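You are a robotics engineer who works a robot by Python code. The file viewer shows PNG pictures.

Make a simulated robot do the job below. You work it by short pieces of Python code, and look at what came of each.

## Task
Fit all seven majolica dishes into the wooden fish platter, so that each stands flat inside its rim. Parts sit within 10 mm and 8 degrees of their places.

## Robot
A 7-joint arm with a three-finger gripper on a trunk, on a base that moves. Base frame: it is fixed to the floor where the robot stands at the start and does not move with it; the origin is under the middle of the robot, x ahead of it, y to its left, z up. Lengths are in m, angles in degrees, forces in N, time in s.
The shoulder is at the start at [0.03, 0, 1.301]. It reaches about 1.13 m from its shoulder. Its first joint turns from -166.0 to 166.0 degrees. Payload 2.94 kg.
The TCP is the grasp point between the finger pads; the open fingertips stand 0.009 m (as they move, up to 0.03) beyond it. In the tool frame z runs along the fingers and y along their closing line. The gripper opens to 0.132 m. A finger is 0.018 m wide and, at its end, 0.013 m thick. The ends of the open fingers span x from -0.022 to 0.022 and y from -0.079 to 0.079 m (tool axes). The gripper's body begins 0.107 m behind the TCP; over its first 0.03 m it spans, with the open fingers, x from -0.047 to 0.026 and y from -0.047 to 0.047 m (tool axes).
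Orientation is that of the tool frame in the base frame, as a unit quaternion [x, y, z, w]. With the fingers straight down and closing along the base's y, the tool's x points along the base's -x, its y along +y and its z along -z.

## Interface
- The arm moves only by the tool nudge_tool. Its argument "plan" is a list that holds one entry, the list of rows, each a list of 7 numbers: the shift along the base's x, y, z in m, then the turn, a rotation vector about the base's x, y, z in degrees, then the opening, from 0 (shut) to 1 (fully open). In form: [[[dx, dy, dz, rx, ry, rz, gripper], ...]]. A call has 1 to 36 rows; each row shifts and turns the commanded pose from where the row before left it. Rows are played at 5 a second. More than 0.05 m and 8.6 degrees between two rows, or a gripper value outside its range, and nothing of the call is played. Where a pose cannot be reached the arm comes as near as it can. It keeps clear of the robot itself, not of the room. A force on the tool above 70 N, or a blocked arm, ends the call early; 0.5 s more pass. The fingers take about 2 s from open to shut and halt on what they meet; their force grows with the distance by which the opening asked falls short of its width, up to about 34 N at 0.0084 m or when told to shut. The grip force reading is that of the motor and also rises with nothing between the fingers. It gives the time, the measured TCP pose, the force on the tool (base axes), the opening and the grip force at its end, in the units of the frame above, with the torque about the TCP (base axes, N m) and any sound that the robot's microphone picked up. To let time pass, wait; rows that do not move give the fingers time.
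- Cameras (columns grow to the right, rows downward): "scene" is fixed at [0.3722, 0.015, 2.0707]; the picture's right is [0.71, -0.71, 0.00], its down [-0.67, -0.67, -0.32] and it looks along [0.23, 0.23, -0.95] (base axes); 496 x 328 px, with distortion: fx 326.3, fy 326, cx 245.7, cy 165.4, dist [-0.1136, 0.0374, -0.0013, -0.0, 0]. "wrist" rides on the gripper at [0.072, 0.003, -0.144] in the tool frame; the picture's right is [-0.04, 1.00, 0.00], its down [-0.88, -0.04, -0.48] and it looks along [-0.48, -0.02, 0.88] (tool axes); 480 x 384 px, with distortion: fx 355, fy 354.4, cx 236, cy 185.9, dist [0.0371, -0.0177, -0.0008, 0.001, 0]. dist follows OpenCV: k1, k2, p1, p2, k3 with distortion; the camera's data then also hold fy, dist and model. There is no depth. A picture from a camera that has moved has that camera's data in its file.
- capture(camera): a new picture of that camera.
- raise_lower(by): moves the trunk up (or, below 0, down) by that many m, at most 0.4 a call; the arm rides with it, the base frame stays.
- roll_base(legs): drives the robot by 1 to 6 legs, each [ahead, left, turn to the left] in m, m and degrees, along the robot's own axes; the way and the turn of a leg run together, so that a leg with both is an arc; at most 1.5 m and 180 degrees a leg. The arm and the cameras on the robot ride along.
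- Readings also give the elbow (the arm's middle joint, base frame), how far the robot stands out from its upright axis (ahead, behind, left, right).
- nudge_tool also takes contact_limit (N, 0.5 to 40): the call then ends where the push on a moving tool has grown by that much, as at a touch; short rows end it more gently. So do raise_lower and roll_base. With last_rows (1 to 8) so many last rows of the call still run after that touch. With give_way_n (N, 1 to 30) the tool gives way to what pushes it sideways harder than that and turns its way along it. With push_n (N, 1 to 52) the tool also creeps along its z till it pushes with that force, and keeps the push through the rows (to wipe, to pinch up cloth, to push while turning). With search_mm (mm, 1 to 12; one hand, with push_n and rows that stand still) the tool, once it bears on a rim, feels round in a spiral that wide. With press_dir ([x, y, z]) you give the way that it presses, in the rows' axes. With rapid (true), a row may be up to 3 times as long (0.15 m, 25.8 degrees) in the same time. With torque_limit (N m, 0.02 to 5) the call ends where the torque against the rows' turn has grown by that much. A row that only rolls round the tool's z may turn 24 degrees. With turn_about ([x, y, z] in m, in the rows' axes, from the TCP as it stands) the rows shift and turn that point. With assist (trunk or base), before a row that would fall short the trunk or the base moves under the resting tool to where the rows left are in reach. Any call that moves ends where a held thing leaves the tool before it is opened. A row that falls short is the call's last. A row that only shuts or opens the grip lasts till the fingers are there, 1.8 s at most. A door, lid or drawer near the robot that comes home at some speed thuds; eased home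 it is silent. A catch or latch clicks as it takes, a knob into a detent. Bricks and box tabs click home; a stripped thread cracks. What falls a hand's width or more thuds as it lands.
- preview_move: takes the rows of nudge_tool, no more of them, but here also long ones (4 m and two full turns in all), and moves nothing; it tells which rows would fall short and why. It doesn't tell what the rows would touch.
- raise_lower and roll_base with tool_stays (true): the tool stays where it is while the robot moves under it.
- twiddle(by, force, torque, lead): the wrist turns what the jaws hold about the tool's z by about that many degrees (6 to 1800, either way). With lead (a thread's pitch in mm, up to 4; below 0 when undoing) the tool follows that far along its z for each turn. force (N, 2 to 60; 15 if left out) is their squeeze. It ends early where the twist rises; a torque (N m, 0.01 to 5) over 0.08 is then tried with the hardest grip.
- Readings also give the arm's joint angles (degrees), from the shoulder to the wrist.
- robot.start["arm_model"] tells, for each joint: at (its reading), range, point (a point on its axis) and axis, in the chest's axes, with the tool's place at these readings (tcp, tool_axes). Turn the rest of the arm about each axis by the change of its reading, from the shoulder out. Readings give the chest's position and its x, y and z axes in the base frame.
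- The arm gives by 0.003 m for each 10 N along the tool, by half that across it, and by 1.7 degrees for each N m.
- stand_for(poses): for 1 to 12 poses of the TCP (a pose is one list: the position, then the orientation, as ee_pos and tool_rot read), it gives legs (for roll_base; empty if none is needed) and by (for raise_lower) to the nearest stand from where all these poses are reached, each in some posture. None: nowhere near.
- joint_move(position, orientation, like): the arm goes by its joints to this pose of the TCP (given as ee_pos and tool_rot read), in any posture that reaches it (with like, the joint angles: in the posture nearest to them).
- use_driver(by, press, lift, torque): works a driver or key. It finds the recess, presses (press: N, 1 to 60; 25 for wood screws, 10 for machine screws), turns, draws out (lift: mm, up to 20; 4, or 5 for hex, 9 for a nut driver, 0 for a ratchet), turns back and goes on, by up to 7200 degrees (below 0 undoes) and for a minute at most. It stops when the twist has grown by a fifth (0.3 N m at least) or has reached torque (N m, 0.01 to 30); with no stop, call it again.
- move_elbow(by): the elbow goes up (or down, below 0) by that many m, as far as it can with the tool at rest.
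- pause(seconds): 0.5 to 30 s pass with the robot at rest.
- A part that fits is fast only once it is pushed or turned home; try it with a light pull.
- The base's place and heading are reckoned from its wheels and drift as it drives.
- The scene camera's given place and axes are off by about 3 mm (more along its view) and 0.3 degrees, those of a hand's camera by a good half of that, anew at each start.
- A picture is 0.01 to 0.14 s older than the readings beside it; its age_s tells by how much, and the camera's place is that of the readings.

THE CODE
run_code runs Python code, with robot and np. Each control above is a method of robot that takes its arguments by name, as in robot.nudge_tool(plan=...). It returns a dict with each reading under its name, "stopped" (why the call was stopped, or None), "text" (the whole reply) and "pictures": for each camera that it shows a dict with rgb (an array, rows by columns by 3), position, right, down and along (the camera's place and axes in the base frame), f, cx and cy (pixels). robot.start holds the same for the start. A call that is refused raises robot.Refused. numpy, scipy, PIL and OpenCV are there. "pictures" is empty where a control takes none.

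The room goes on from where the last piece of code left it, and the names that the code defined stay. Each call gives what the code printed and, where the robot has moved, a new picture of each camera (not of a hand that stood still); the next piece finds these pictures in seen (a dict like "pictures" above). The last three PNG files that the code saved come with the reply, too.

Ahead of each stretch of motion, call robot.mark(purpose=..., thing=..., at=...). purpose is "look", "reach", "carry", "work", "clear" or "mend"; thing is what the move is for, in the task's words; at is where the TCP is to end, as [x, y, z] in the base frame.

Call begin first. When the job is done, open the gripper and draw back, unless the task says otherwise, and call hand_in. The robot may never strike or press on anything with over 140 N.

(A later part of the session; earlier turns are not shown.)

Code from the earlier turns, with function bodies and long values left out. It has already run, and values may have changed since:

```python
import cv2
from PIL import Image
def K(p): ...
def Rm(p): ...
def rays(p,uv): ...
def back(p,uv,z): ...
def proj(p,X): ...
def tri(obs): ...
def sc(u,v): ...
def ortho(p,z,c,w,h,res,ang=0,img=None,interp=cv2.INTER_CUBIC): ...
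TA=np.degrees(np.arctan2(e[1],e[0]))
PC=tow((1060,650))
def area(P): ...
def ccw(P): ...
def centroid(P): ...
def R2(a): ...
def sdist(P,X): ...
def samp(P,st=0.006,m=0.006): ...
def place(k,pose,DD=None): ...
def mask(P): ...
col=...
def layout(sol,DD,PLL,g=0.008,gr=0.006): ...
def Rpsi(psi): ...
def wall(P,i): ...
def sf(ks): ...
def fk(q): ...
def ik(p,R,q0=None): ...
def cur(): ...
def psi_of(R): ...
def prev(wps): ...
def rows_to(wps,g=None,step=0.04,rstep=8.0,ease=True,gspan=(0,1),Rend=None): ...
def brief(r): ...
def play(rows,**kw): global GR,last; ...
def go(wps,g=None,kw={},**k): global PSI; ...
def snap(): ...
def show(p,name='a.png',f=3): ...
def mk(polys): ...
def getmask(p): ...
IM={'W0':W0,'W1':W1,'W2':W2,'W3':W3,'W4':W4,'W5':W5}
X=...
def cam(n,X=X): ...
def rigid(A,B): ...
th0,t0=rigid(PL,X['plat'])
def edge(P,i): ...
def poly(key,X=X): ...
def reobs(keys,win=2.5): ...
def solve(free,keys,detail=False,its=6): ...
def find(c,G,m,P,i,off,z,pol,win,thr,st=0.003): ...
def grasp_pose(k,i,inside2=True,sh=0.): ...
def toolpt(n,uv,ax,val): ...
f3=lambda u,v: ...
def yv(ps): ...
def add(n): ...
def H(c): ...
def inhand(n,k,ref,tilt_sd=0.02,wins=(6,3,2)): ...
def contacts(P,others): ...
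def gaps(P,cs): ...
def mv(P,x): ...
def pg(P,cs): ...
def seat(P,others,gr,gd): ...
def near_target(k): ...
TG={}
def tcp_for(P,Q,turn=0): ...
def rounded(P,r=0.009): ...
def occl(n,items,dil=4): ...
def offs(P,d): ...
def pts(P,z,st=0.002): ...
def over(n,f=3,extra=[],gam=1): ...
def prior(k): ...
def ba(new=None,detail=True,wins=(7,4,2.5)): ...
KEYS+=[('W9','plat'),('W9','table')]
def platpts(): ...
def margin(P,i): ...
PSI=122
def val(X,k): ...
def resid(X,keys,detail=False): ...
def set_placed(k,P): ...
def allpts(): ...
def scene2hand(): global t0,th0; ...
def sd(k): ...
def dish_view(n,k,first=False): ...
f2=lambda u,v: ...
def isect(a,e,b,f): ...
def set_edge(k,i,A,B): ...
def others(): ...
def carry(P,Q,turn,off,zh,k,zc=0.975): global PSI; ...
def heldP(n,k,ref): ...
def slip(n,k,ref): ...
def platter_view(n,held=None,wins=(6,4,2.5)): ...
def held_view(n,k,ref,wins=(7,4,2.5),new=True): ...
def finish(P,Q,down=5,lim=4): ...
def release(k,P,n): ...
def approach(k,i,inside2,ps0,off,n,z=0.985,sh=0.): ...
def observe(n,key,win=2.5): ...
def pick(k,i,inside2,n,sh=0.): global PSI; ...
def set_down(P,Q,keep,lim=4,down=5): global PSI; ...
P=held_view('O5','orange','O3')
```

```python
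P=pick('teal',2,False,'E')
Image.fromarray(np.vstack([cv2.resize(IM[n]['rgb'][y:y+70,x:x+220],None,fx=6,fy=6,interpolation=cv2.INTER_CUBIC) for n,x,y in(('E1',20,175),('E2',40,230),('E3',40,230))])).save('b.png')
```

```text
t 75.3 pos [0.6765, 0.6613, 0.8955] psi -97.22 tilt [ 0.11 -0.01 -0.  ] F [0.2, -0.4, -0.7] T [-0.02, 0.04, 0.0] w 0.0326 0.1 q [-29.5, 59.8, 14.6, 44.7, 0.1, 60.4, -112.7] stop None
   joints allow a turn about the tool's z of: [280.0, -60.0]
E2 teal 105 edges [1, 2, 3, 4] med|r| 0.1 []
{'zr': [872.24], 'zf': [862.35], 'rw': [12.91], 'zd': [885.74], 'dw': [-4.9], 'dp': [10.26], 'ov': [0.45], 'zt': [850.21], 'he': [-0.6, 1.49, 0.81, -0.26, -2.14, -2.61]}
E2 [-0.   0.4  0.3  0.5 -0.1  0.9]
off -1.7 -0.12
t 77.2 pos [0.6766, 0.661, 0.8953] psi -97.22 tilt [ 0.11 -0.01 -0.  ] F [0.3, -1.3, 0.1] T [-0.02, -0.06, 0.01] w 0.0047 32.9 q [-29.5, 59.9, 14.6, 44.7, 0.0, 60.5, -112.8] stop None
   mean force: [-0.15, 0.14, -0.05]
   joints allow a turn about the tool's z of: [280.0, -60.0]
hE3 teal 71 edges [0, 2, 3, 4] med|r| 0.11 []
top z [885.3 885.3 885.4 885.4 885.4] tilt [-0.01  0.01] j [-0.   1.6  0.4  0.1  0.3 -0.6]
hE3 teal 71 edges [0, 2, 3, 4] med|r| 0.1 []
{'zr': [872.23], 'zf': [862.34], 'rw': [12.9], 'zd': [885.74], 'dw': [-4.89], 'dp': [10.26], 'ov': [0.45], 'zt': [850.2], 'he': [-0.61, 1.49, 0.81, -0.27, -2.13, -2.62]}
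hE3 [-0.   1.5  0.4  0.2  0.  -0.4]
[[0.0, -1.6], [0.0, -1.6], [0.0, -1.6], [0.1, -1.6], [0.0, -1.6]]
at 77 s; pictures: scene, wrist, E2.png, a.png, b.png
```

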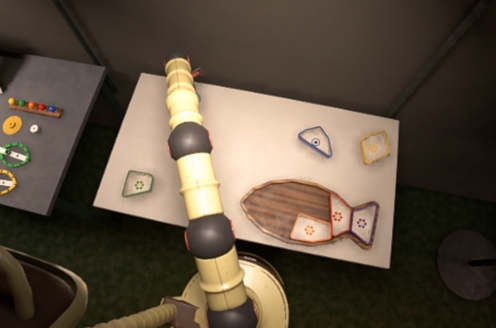

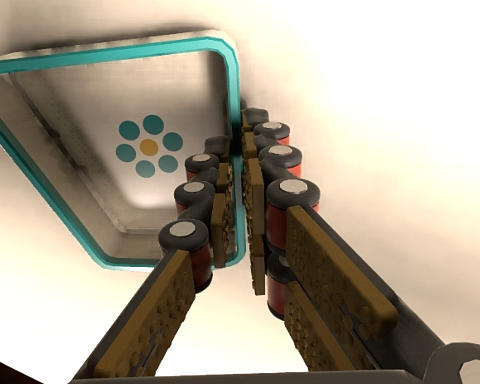

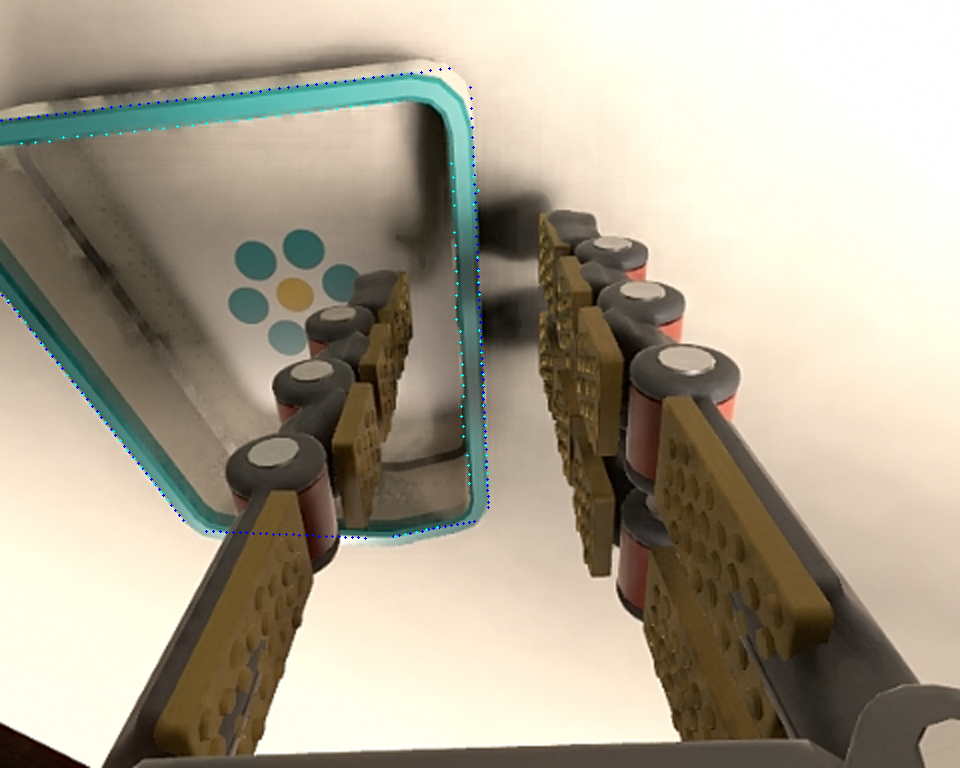

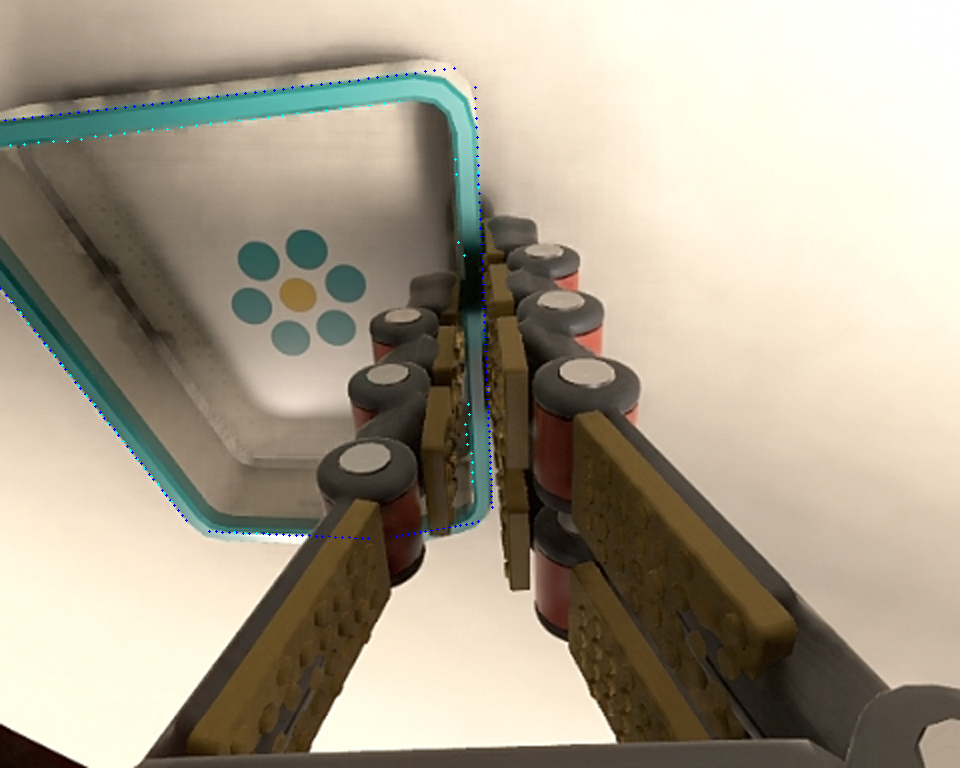

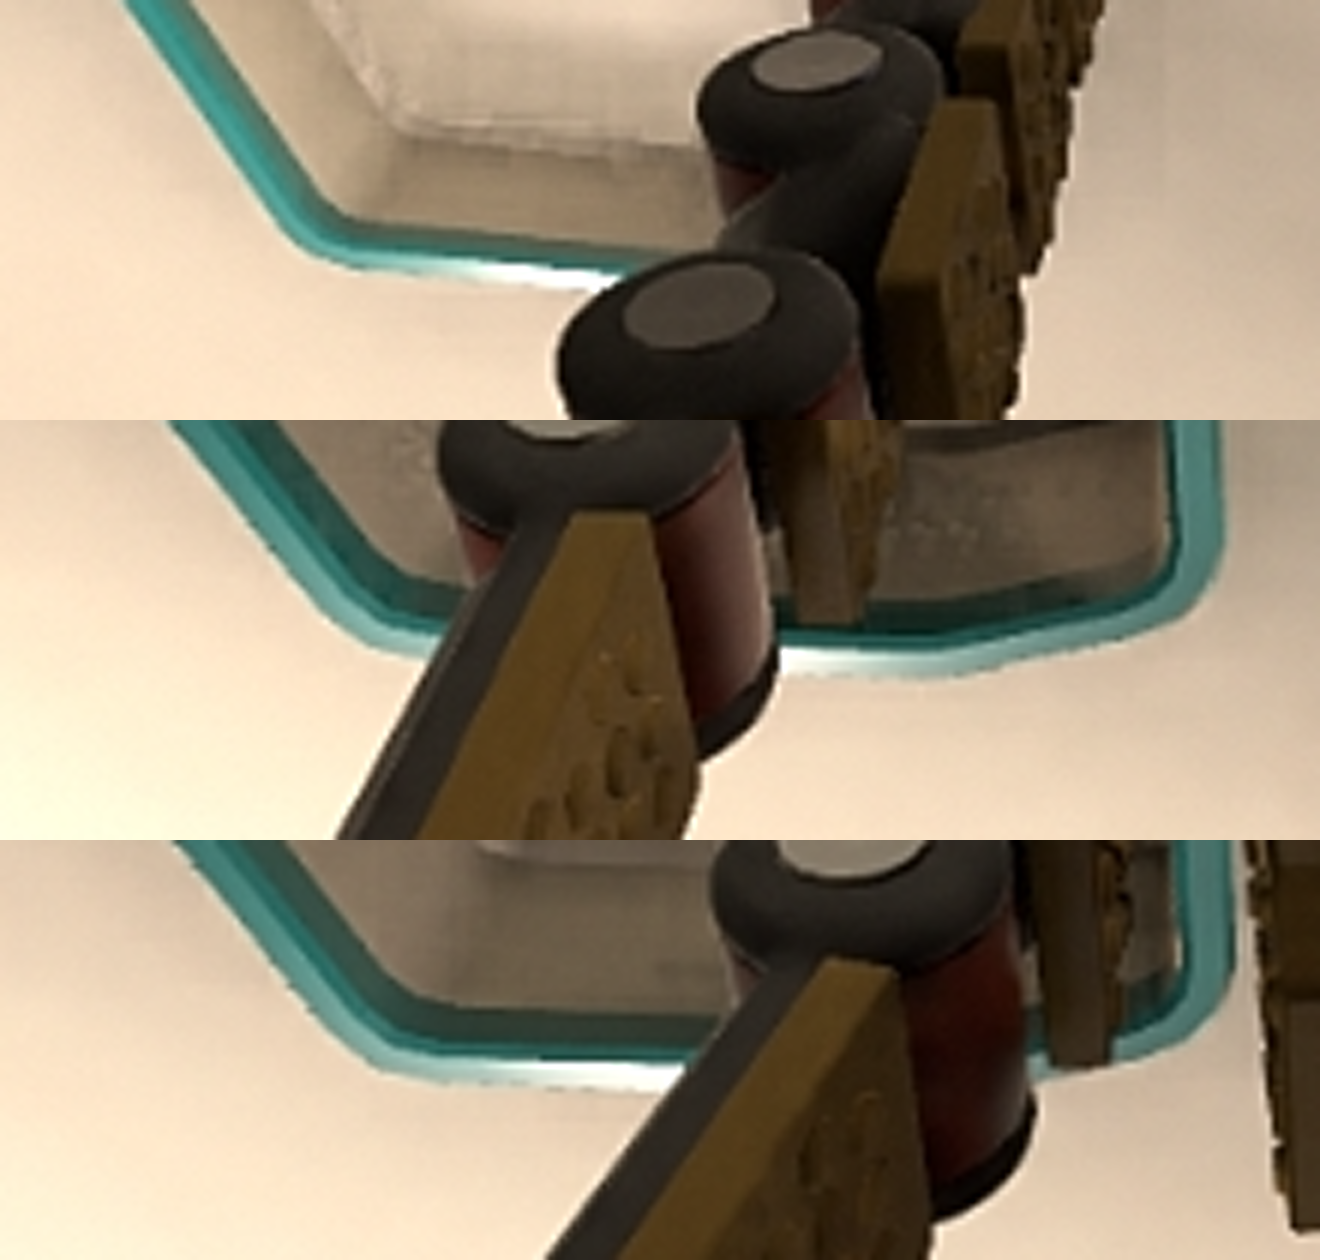

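```python
MAN={};SKIP=set()
_obs2=observe
def observe(n,key,win=2.5):
    return [o for o in _obs2(n,key,win) if (key,o[0],o[1]) not in SKIP]+MAN.get((n,key),[])
def cp(x,y,f,pp,oy=0): return np.array([[x+(u+.5)/f-.5,y+(v-oy+.5)/f-.5] for u,v in pp]*4)
SKIP|={('teal',0,'zero'),('teal',1,'zero'),('teal@',0,'zero'),('teal@',1,'zero')}
MAN['E1','teal']=[(0,'zero','zd',cp(20,175,6,[(400,272),(570,289)]))]
MAN['E2','teal']=[(0,'zero','zd',cp(40,230,6,[(425,657),(800,673),(880,677)],420)),(1,'zero','zd',cp(40,230,6,[(1000,666),(1140,637)],420))]
MAN['hE3','teal']=[(0,'zero','zd',cp(40,230,6,[(450,1081),(650,1089)],840)),(1,'zero','zd',cp(40,230,6,[(1060,1077),(1140,1059)],840))]
ba(['E1','E2','hE3'],wins=(3,2.5,2.5))
P=heldP('E3','teal','E3')
TG['teal']=seat(near_target('teal'),others(),2.5,2.5)
def plot_layout(extra={},name='a.png'):
    im,_,tp=ortho(cam('W3'),X['zr'][0],PC,0.6,0.32,0.0004,TA);im=(im*0.3+170).astype(np.uint8)
    cv2.polylines(im,[np.round(tp(X['plat'])*16).astype(np.int32)],True,(0,0,0),1,cv2.LINE_AA,4)
    for k,Q in {**others(),**extra}.items(): cv2.polylines(im,[np.round(tp(rounded(Q))*16).astype(np.int32)],True,col[k],1,cv2.LINE_AA,4)
    Image.fromarray(im).save(name)
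plot_layout({'teal':TG['teal']})
```

```text
E1 teal 77 edges [0, 2, 3, 4] med|r| 0.13 []
E1 table 9 edges [2] med|r| 0.01 []
E2 teal 127 edges [0, 1, 2, 3, 4] med|r| 0.1 []
hE3 teal 85 edges [0, 1, 2, 3, 4] med|r| 0.11 []
{'zr': [872.21], 'zf': [862.31], 'rw': [12.9], 'zd': [885.75], 'dw': [-4.9], 'dp': [10.25], 'ov': [0.44], 'zt': [850.19], 'he': [-0.62, 1.46, 0.79, -0.27, -2.04, -2.72]}
E1 [-0.  -0.4 -0.5 -0.7 -0.6 -0.7]
E2 [0.3 0.5 0.4 0.4 0.2 0.7]
hE3 [ 0.1  2.   0.7 -2.2 -1.  -0.2]
[('rim', 0, [3.0, 2.9]), ('rim', 1, [1.7, 1.7]), ('orange', 3, [1.5, 2.7]), ('red', 4, [2.6, 2.0])]
at 77 s; pictures: a.png
```

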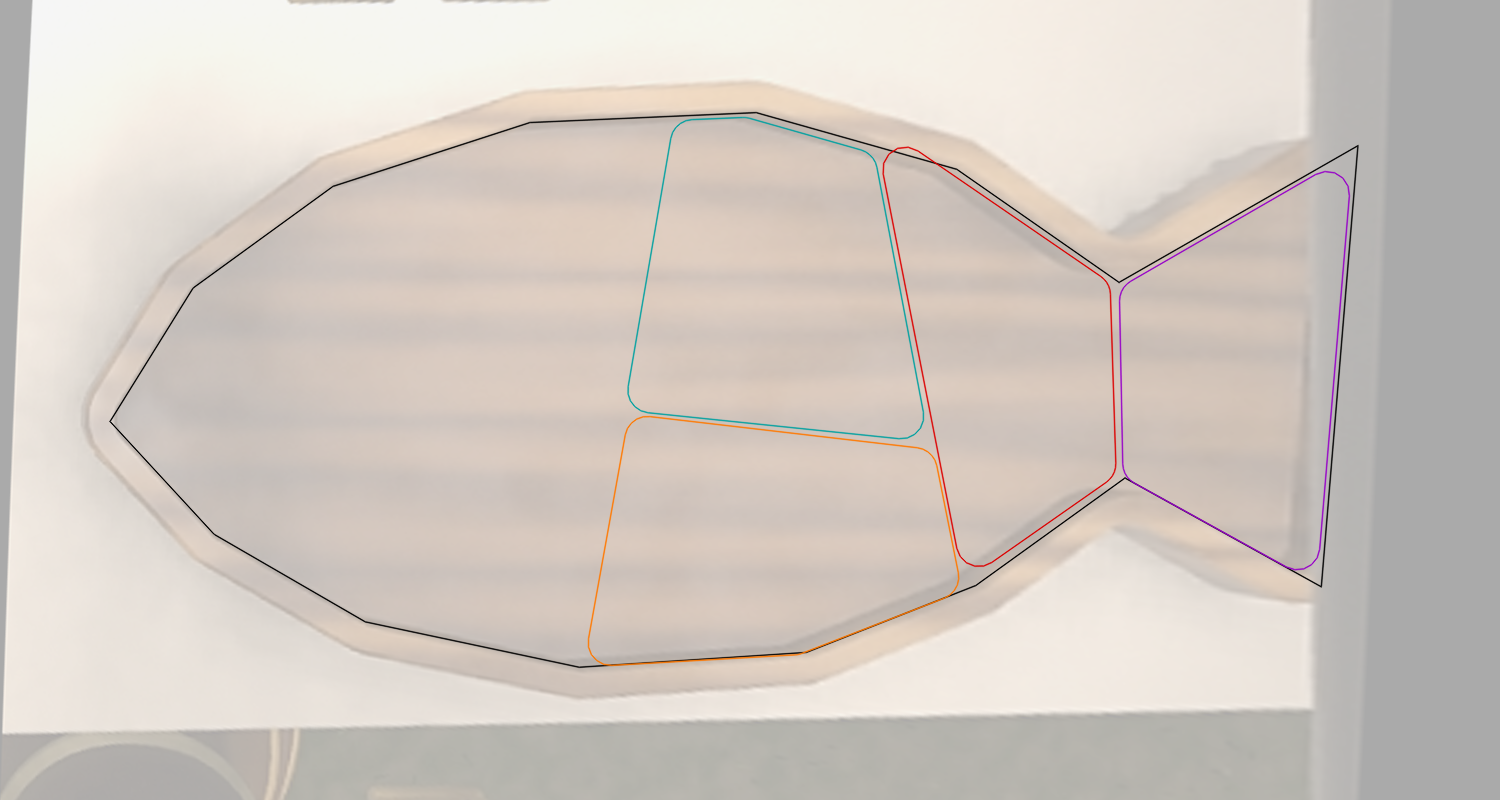

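```python
if carry(P,TG['teal'],-150,0.002*yv(120),0.95,'teal',zc=0.975):
    P=held_view('E4','teal','E3')
    TG['teal']=seat(near_target('teal'),others(),2,2)
```

```text
22 [0.71778159 0.06303889] 113.23465787216392 every row is in reach
t 82.8 pos [0.7171, 0.0636, 0.9499] psi 113.32 tilt [0. 0. 0.] F [-0.3, 0.1, -2.1] T [0.13, 0.05, -0.02] w 0.0047 33.1 q [17.4, 5.4, 39.0, 105.3, 0.0, 30.1, -10.3] stop None
   joints allow a turn about the tool's z of: [180.0, -160.0]
slip px [(2, 'dw', -0.5), (2, 'zero', 0.5), (3, 'dw', 0.2), (4, 'zero', -1.3)]
E4 plat 62 edges [11, 12] med|r| 0.1 []
E4 red@ 10 edges [1] med|r| 0.11 []
E4 orange@ 33 edges [2] med|r| 0.1 []
{'zr': [872.27], 'zf': [862.4], 'rw': [12.91], 'zd': [886.01], 'dw': [-4.89], 'dp': [10.28], 'ov': [0.44], 'zt': [850.32], 'he': [-0.52, 1.48, 0.8, -0.27, -2.02, -2.94]}
E4 [-0.2  0.7 -1.   1.1  0.7  0.3]
top z [939.3 939.3 939.2 939.1 939.2]
[('rim', 0, [3.8, 3.9]), ('rim', 1, [1.9, 1.9]), ('orange', 3, [0.9, 2.5]), ('red', 4, [5.0, 4.7])]
[('rim', 0, [2.8, 2.6]), ('rim', 1, [1.7, 1.6]), ('orange', 3, [1.8, 2.8]), ('red', 4, [2.3, 1.4])]
at 83 s; pictures: scene, wrist, a.png
```

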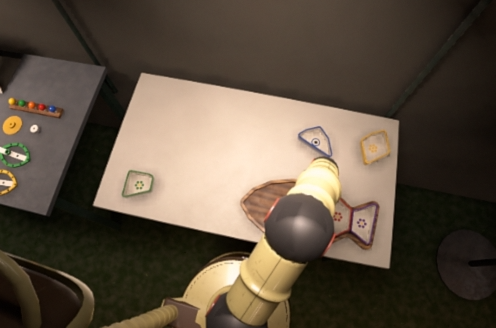

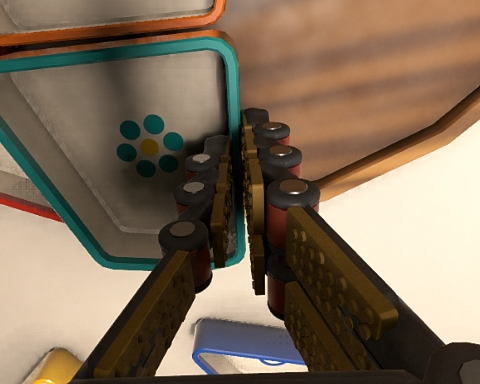

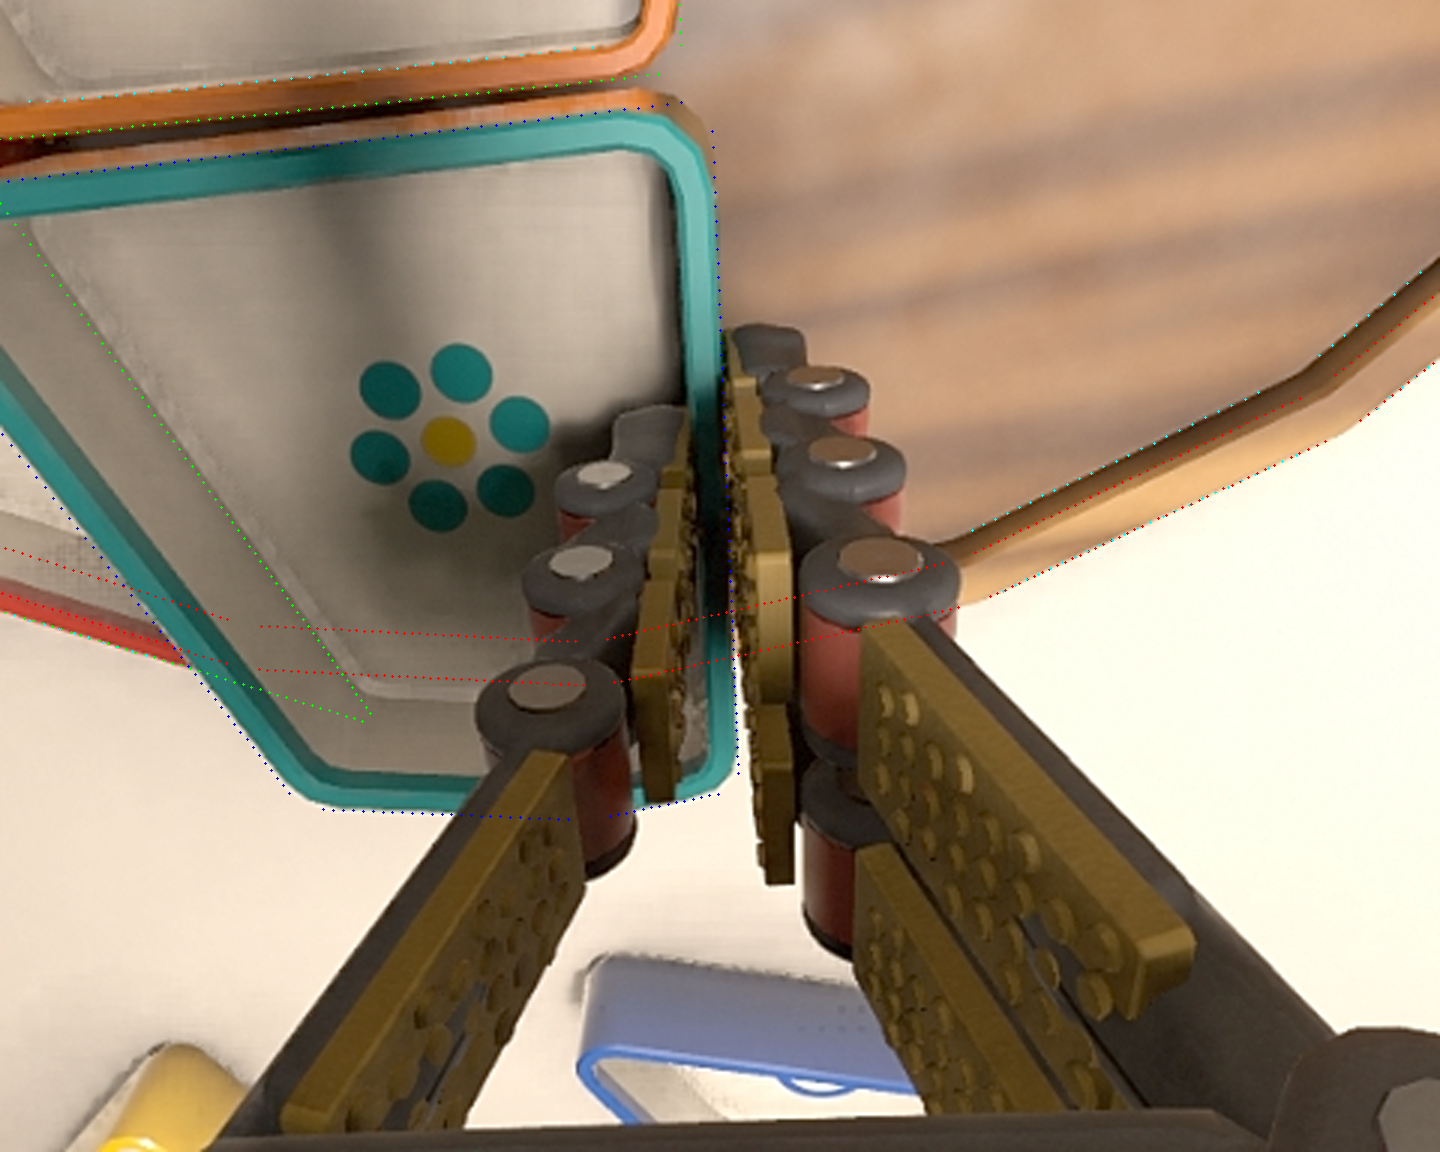

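```python
def insert(P,Q,lim=4,down=5,ztop=None):
    global PSI
    g,ps=tcp_for(P,Q);p,R=cur();d=g-p[:2];dp_=(ps-psi_of(R)+180)%360-180;dz=(val(X,'zd+dp')+0.003 if ztop is None else ztop)-P[:,2].mean();print('shift',(d*1000).round(1),round(dp_,2),round(dz*1000,1))
    dz+=0.002;n=int(np.ceil(-dz/0.005))
    rows=[[*d.tolist(),-0.002,0,0,dp_,0]]+[[0,0,dz/n,0,0,0,0]]*n+[[0,0,-0.0015,0,0,0,0]]*(down if ztop is None else 0)
    play(rows,contact_limit=lim);PSI=ps
insert(P,TG['teal'])
P=held_view('E5','teal','E3')
```

```text
shift [ 2.2 -2.3] -0.35 -39.9
t 86.4 pos [0.7189, 0.0629, 0.9069] psi 112.73 tilt [0.22 0.05 0.  ] F [0.4, -0.5, -1.8] T [0.05, -0.01, -0.02] w 0.0047 32.7 q [17.5, 9.6, 41.5, 103.3, -0.3, 25.3, -9.6] stop stopped in row 14: the force on the tool changed by as much as was asked; the commanded pose now lies on the row's line, as far along as the tool got
   joints allow a turn about the tool's z of: [180.0, -160.0]
   stopped in row 14: the force on the tool changed by as much as was asked; the commanded pose now lies on the row's line, as far along as the tool got
slip px [(2, 'dw', -0.4), (2, 'zero', -1.0), (3, 'dw', 0.1), (4, 'zero', 3.2)]
E5 plat 48 edges [11] med|r| 0.1 []
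E5 red@ 27 edges [1, 2] med|r| 0.1 []
E5 orange@ 26 edges [2] med|r| 0.09 []
{'zr': [872.23], 'zf': [862.36], 'rw': [12.92], 'zd': [886.14], 'dw': [-4.89], 'dp': [10.29], 'ov': [0.44], 'zt': [850.34], 'he': [-0.54, 1.5, 0.82, -0.41, -2.1, -3.16]}
E5 [-0.3  0.2 -0.5  0.7  0.5 -1.1]
top z [896.1 896.  895.9 895.8 896.1]
[('rim', 0, [2.8, 2.5]), ('rim', 1, [1.4, 1.2]), ('orange', 3, [2.2, 2.9]), ('red', 4, [2.9, 1.7])]
at 86 s; pictures: scene, wrist, a.png
```

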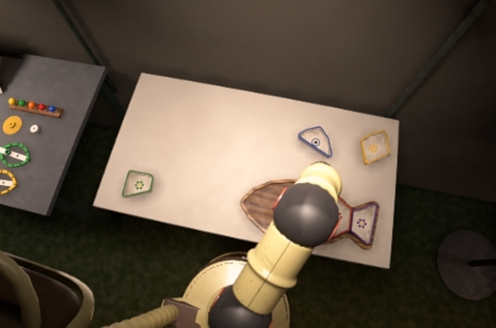

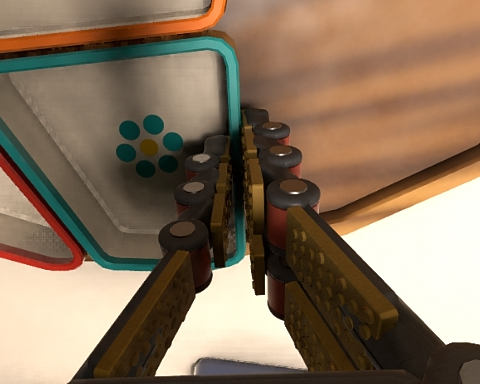

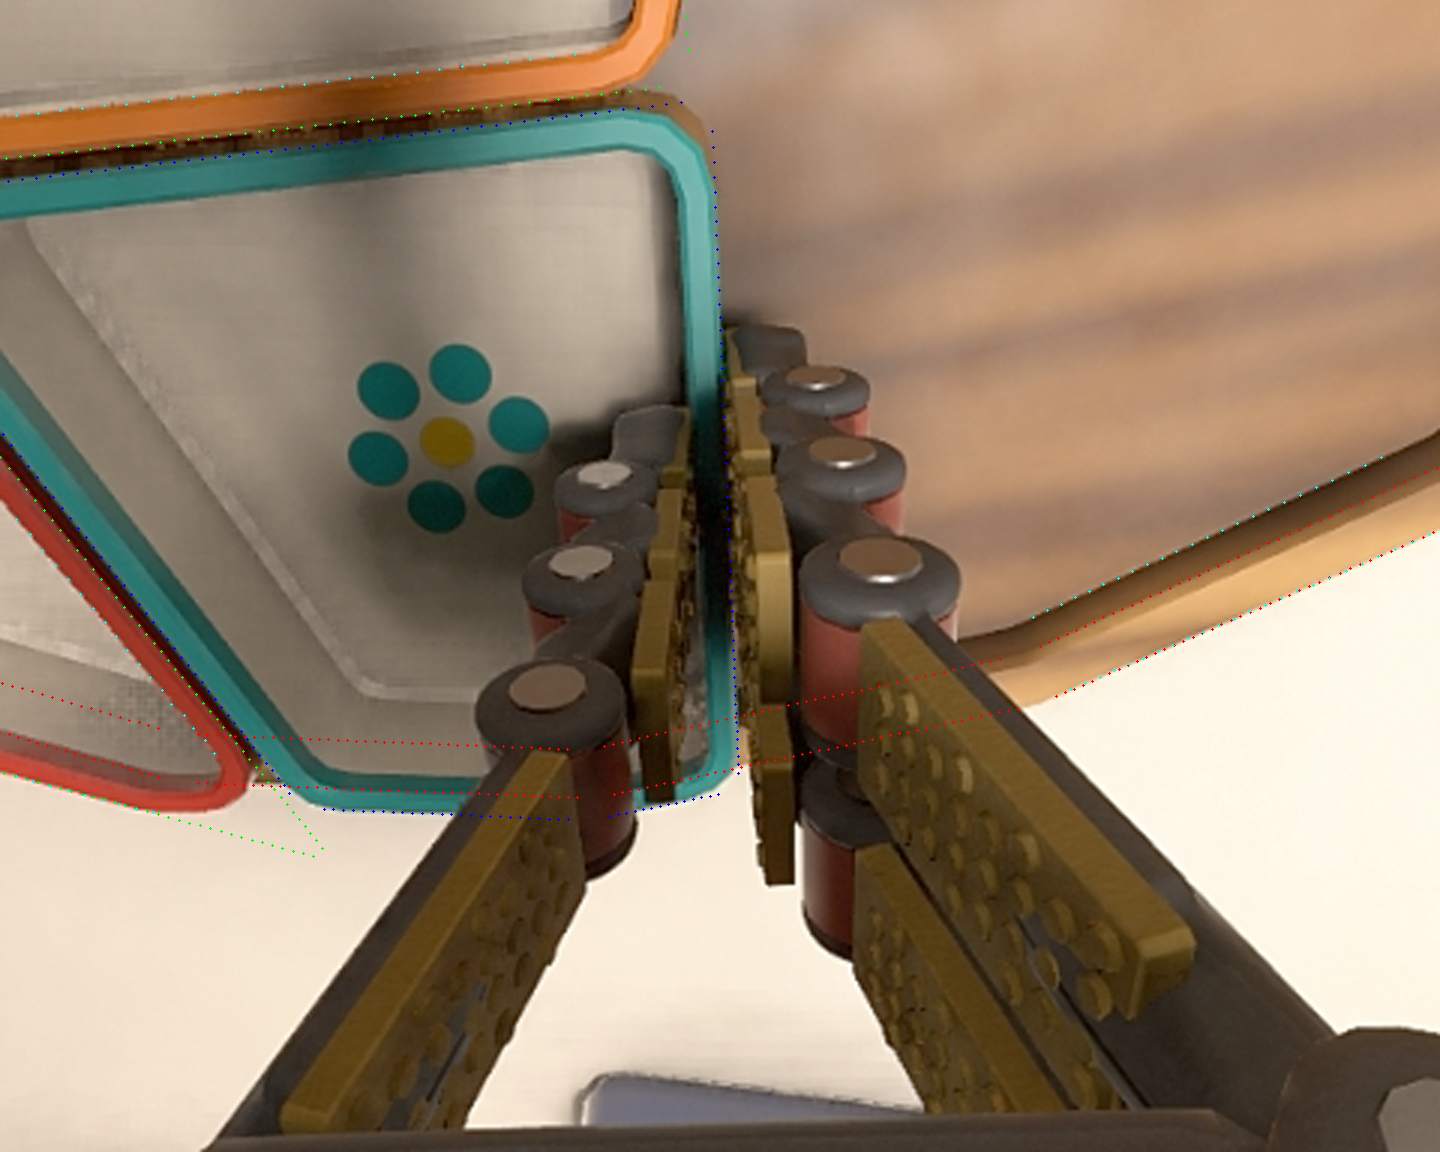

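```python
release('teal',P,'E6')
approach('yellow',1,False,136,(0.035,0.05),'Y1',z=1.0)
```

```text
t 87.4 pos [0.7177, 0.0627, 0.9056] psi 112.84 tilt [0.22 0.05 0.  ] F [-0.3, -0.8, 0.0] T [0.03, 0.0, 0.02] w 0.0325 0.1 q [17.5, 9.7, 41.5, 103.3, -0.3, 25.4, -9.6] stop None
   mean force: [0.29, -0.17, 0.11]
   joints allow a turn about the tool's z of: [180.0, -160.0]
E6 plat 46 edges [10, 11] med|r| 0.1 []
E6 red@ 27 edges [1, 2] med|r| 0.11 []
E6 orange@ 26 edges [2] med|r| 0.13 []
E6 teal@ 56 edges [2, 3] med|r| 0.16 []
{'zr': [872.15], 'zf': [862.31], 'rw': [12.93], 'zd': [886.29], 'dw': [-4.89], 'dp': [10.34], 'ov': [0.44], 'zt': [850.32], 'he': [-0.5, 1.47, 0.8, -0.39, -2.11, -3.32]}
E6 [-0.4  0.3 -0.3  0.9 -0.   0.3]
purple [('rim', 0, [2.2, 2.2]), ('rim', 1, [1.4, 1.8]), ('red', 2, [3.5, 2.7]), ('rim', 3, [0.2, 0.3])]
red [('purple', 0, [2.7, 3.5]), ('rim', 1, [2.2, 2.7]), ('orange', 2, [1.5, 1.4]), ('teal', 2, [2.7, 4.0]), ('rim', 3, [4.1, 3.4])]
orange [('rim', 0, [0.4, 0.1]), ('red', 1, [1.3, 1.5]), ('teal', 2, [2.6, 1.7]), ('rim', 4, [-0.1, -0.5])]
teal [('rim', 0, [3.4, 3.1]), ('rim', 1, [1.8, 1.6]), ('orange', 3, [1.7, 2.5]), ('red', 4, [3.8, 2.7])]
[1.04297849 0.04260528] 137.58821938482436 [0.98245675 0.0504869 ]
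t 90.0 pos [0.9837, 0.049, 0.9991] psi 137.54 tilt [-0.2   0.16 -0.  ] F [0.0, -0.1, 0.1] T [0.01, -0.01, -0.01] w 0.0325 0.0 q [23.5, 36.2, 22.0, 65.3, 0.2, 56.5, -40.5] stop None
   joints allow a turn about the tool's z of: [210.0, -130.0]
moved [[0.9, 1.7], [2.1, -1.7], [4.2, -5.8], [0.4, -1.1], [4.4, -1.0]]
Y1 yellow 114 edges [1, 2, 3, 4] med|r| 0.19 []
Y1 table 29 edges [0, 1] med|r| 0.08 []
{'zr': [872.0], 'zf': [862.16], 'rw': [12.94], 'zd': [886.06], 'dw': [-4.89], 'dp': [10.47], 'ov': [0.44], 'zt': [850.18], 'he': [-0.46, 1.37, 0.76, -0.27, -2.18, -3.67]}
Y1 [-0.2  0.7 -0.2  1.3  0.8  0.7]
at 90 s; pictures: scene, wrist, a.png, Y1.png
```

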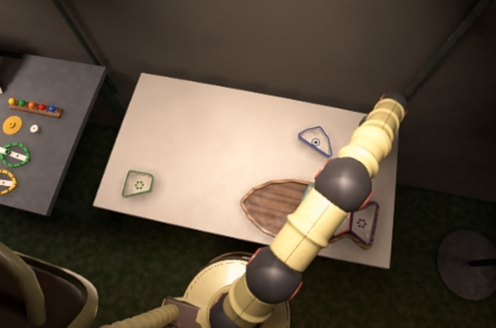

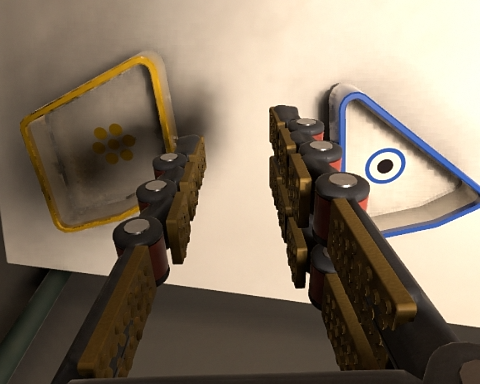

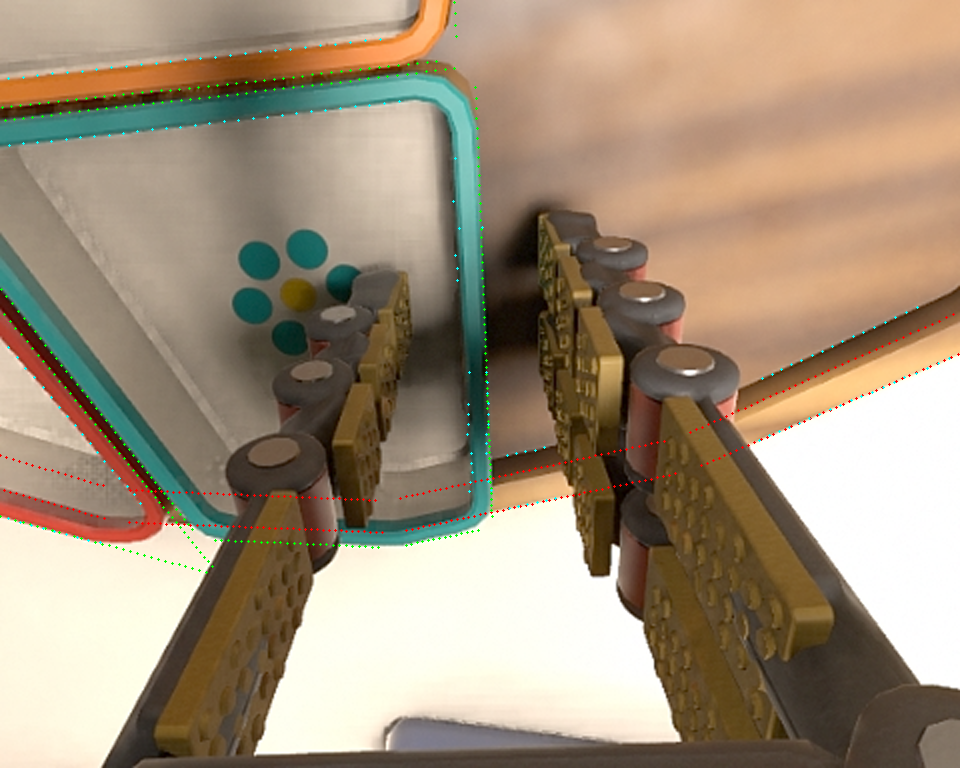

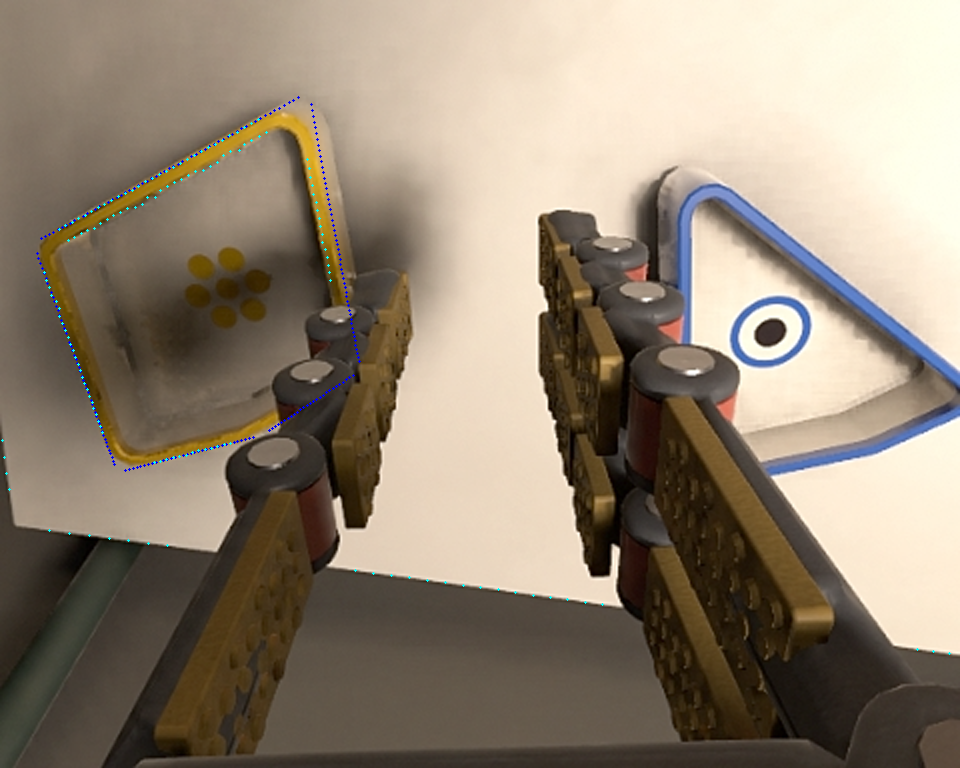

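```python
KEYS.append(('W2','yellow'));ba(['W2','Y1'],wins=(3,2.5))
X['blue']=sd('blue')@R2(th0).T+t0
dish_view('W2','blue',True);KEYS.append(('Y1','blue'));ba(['Y1'],wins=(4,2.5))
Image.fromarray(over('W2',4,[(pts(X[k],X['zd'][0]),(255,0,0)) for k in('yellow','blue')])[750:1400,250:1550]).save('b.png')
P=pick('yellow',1,False,'Y')
TG['yellow']=seat(near_target('yellow'),others(),1,1)
```

```text
W2 plat 274 edges [6, 7, 8, 9, 10, 11, 12] med|r| 0.1 []
W2 table 76 edges [0, 1] med|r| 0.1 []
Y1 yellow 111 edges [1, 2, 3, 4] med|r| 0.19 []
Y1 table 26 edges [1] med|r| 0.05 []
W2 yellow 109 edges [0, 1, 2, 3, 4] med|r| 0.19 []
{'zr': [872.17], 'zf': [862.31], 'rw': [12.92], 'zd': [886.31], 'dw': [-4.88], 'dp': [10.43], 'ov': [0.44], 'zt': [850.34], 'he': [-0.5, 1.41, 0.78, -0.19, -2.29, -3.58]}
W2 [-0.5 -1.  -0.  -0.2  0.3 -2.3]
Y1 [ 0.4  0.5 -0.7  1.4  0.7  0.8]
moved [[1.0, 1.2], [-3.7, 1.4], [-1.5, -6.5], [-0.3, 0.4], [2.1, 0.3]]
W2 plat 274 edges [6, 7, 8, 9, 10, 11, 12] med|r| 0.1 []
W2 table 76 edges [0, 1] med|r| 0.1 []
W2 yellow 109 edges [0, 1, 2, 3, 4] med|r| 0.19 []
W2 blue 101 edges [0, 1, 2, 3, 4] med|r| 0.1 []
{'zr': [872.18], 'zf': [862.33], 'rw': [12.93], 'zd': [886.36], 'dw': [-4.88], 'dp': [10.43], 'ov': [0.44], 'zt': [850.37], 'he': [-0.5, 1.42, 0.78, -0.21, -2.32, -3.61]}
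W2 [-0.5 -0.9 -0.1 -0.3  0.3 -2.4]
Y1 yellow 107 edges [1, 2, 3, 4] med|r| 0.19 []
Y1 table 26 edges [1] med|r| 0.1 []
Y1 blue 105 edges [0, 1, 2, 4] med|r| 0.09 []
{'zr': [872.13], 'zf': [862.27], 'rw': [12.93], 'zd': [886.26], 'dw': [-4.89], 'dp': [10.44], 'ov': [0.44], 'zt': [850.31], 'he': [-0.52, 1.42, 0.78, -0.3, -2.42, -3.61]}
Y1 [ 0.2  0.2 -0.6  1.6  0.8  1.4]
t 93.0 pos [1.0451, 0.0425, 0.8945] psi 139.39 tilt [-0.06 -0.15  0.  ] F [-0.9, -0.4, -0.6] T [0.08, 0.0, 0.0] w 0.0325 0.3 q [24.6, 52.9, 19.3, 52.0, 0.3, 55.4, -43.6] stop None
   joints allow a turn about the tool's z of: [210.0, -120.0]
Y2 yellow 104 edges [0, 1, 2, 3, 4] med|r| 0.23 []
Y2 table 19 edges [1] med|r| 0.11 []
{'zr': [872.04], 'zf': [862.18], 'rw': [12.93], 'zd': [886.13], 'dw': [-4.87], 'dp': [10.49], 'ov': [0.44], 'zt': [850.23], 'he': [-0.54, 1.4, 0.77, -0.36, -2.44, -3.59]}
Y2 [-0.2 -0.   1.1 -0.8  0.2 -0.4]
off -2.3 0.46
t 94.6 pos [1.0451, 0.0424, 0.8942] psi 139.39 tilt [-0.06 -0.15  0.  ] F [1.2, 0.4, 0.0] T [-0.05, 0.03, 0.1] w 0.0049 32.5 q [24.6, 52.9, 19.3, 52.0, 0.3, 55.4, -43.7] stop None
   mean force: [0.21, -0.13, 0.05]
   joints allow a turn about the tool's z of: [210.0, -120.0]
hY3 yellow 110 edges [1, 2, 3, 4] med|r| 0.29 [(1, 'zero', -0.6)]
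top z [885.4 885.4 884.4 884.3 885.3] tilt [-0.14 -0.58] j [  2.3  -0.6   1.6 -10.1   2.5  10.8]
hY3 yellow 108 edges [1, 2, 3, 4] med|r| 0.23 [(1, 'zero', -0.6)]
{'zr': [872.05], 'zf': [862.19], 'rw': [12.93], 'zd': [886.18], 'dw': [-4.82], 'dp': [10.5], 'ov': [0.44], 'zt': [850.23], 'he': [-0.53, 1.4, 0.77, -0.33, -2.39, -3.53]}
hY3 [ 2.6 -1.   1.8 -7.6  3.6 11.1]
[[-1.3, 0.8], [-1.2, 1.4], [-2.1, 2.2], [-2.5, 1.0], [-1.7, 0.2]]
[('rim', 0, [-0.2, 0.9]), ('teal', 3, [0.7, 1.0]), ('rim', 4, [1.2, 1.9])]
at 95 s; pictures: scene, wrist, b.png, Y2.png, a.png
```

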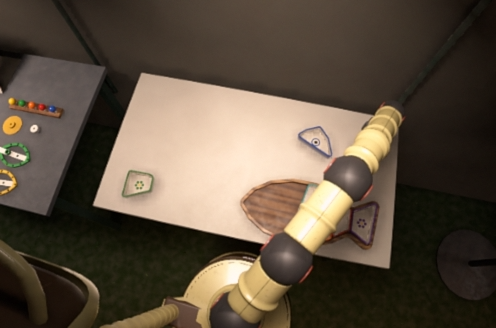

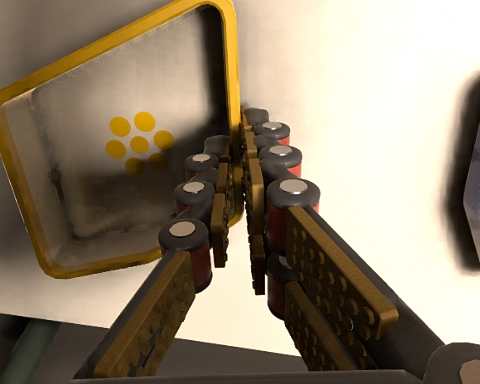

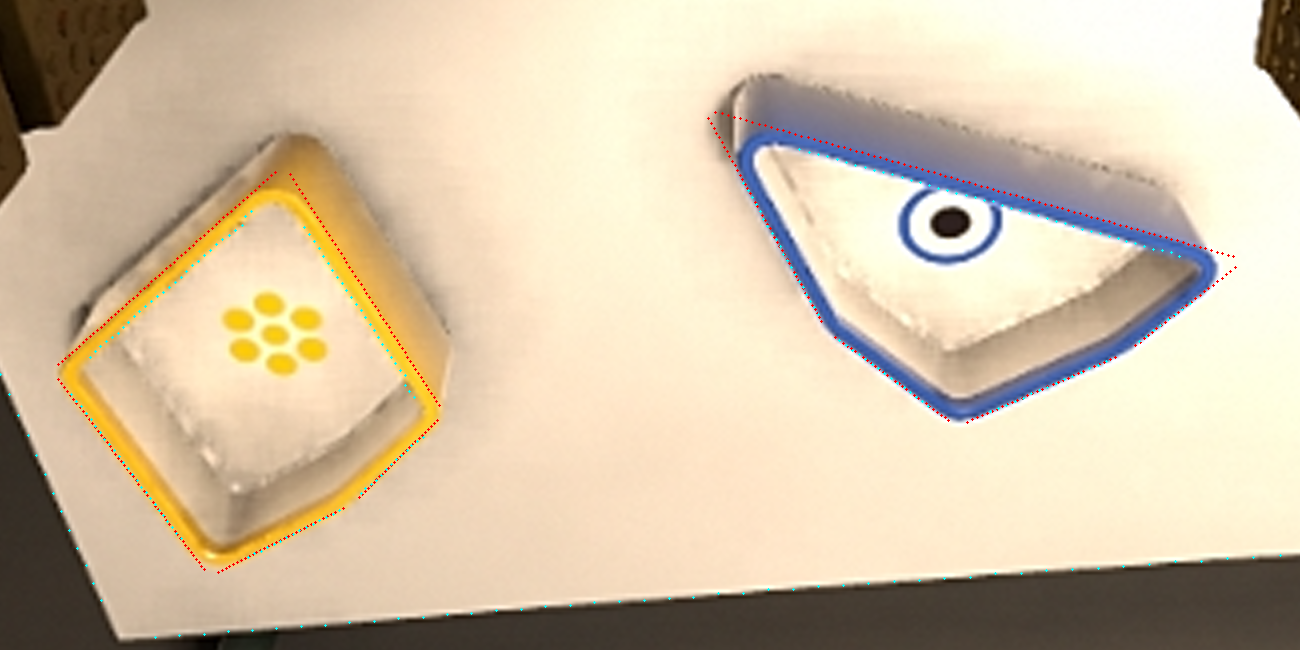

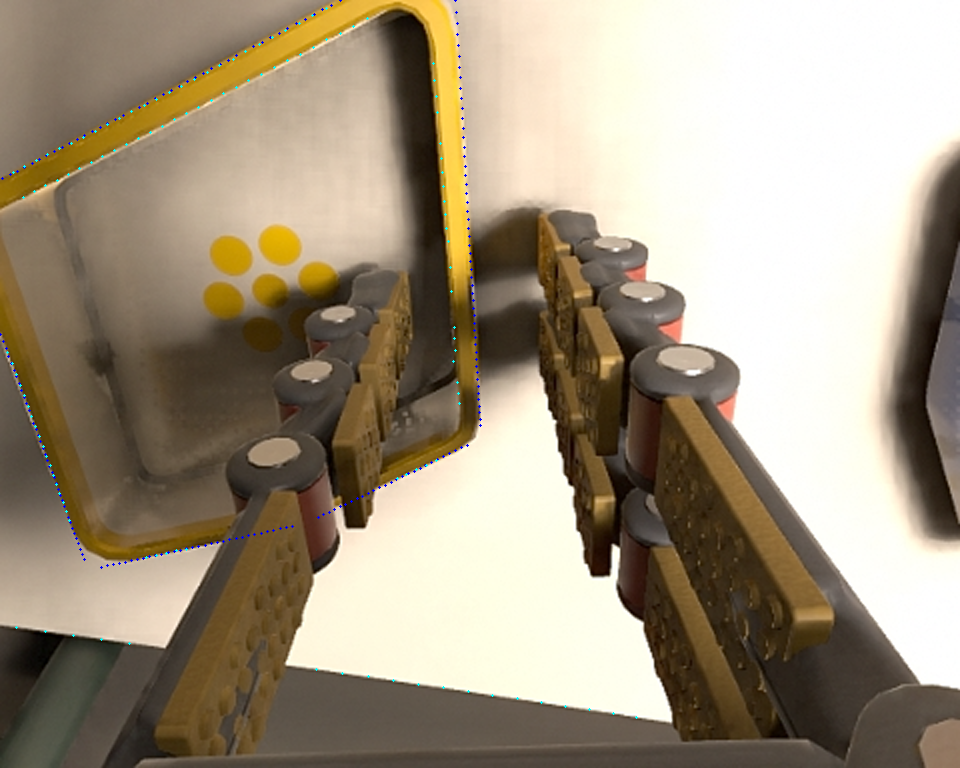

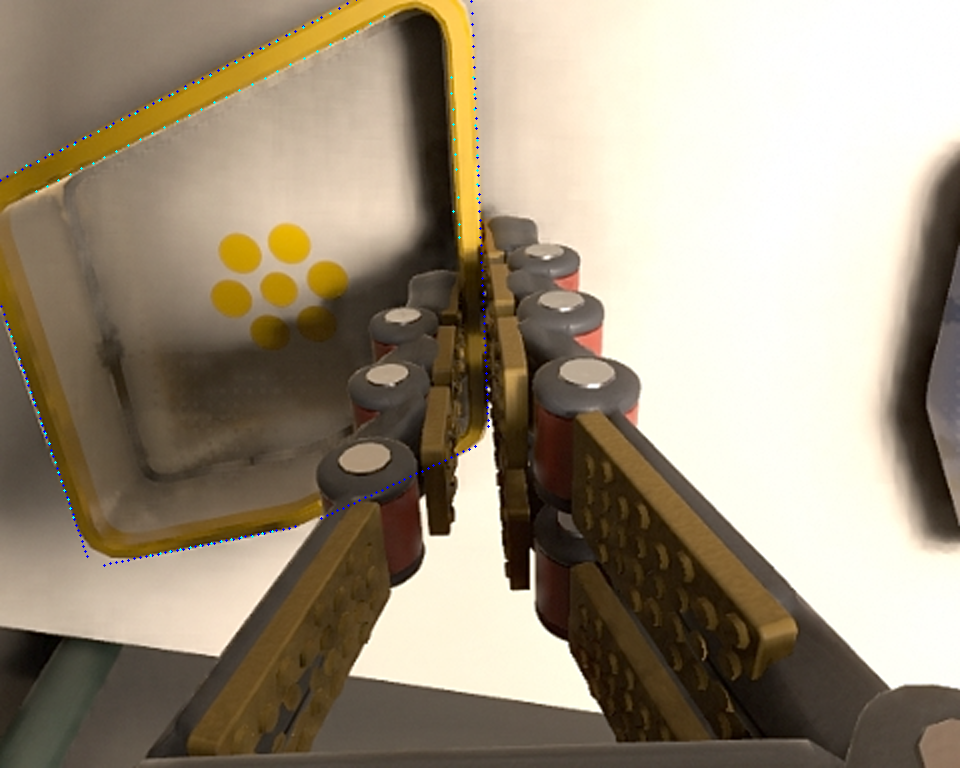

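```python
if carry(P,TG['yellow'],-25,0.022*yv(160),0.928,'yellow',zc=0.972):
    P=held_view('Y4','yellow','Y3')
    TG['yellow']=seat(near_target('yellow'),others(),1.2,1.3)
    o=others();o['yellow']=TG['yellow'];TG['blue']=seat(near_target('blue'),o,1.5,3)
    o['blue']=TG['blue'];X['green']=sd('green')@R2(th0).T+t0;TG['green']=seat(near_target('green'),o,2,2)
    plot_layout({k:TG[k] for k in('yellow','blue','green')},'b.png')
```

```text
15 [0.66321272 0.16125947] 115.28911770605853 every row is in reach
t 98.2 pos [0.6406, 0.1702, 0.9294] psi 115.54 tilt [-0.03  0.11 -0.  ] F [0.7, 1.2, -1.6] T [0.08, 0.06, -0.01] w 0.0049 32.6 q [0.9, 3.5, 42.0, 108.4, 0.5, 25.9, 3.7] stop None
   joints allow a turn about the tool's z of: [160.0, -170.0]
slip px [(1, 'dw', -2.2), (1, 'zero', -1.4), (2, 'dw', 0.2), (2, 'zero', -0.3), (3, 'zero', 3.3), (4, 'zero', -1.0)]
Y4 plat 41 edges [12, 13] med|r| 0.01 []
Y4 teal@ 16 edges [2] med|r| 0.15 []
{'zr': [872.09], 'zf': [862.25], 'rw': [12.94], 'zd': [886.28], 'dw': [-4.83], 'dp': [10.52], 'ov': [0.44], 'zt': [850.31], 'he': [-0.56, 1.43, 0.78, -0.3, -2.53, -3.5]}
Y4 [ 0.3  0.3 -0.6  0.3 -0.   0.7]
top z [920.3 920.3 919.6 919.5 920.1]
[('rim', 0, [6.0, 7.4])]
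[('rim', 0, [-0.1, 1.1]), ('teal', 3, [1.0, 1.3]), ('rim', 4, [1.5, 2.1])]
[('rim', 0, [0.3, 1.5]), ('yellow', 1, [-1.2, 0.3]), ('rim', 2, [-0.5, 0.2]), ('rim', 3, [-0.2, 0.6]), ('rim', 4, [-0.5, 0.6])]
[('yellow', 0, [1.6, 1.2]), ('blue', 1, [0.2, 1.8]), ('rim', 2, [0.9, 2.1]), ('orange', 3, [1.3, 0.3])]
at 98 s; pictures: scene, wrist, a.png, b.png
```

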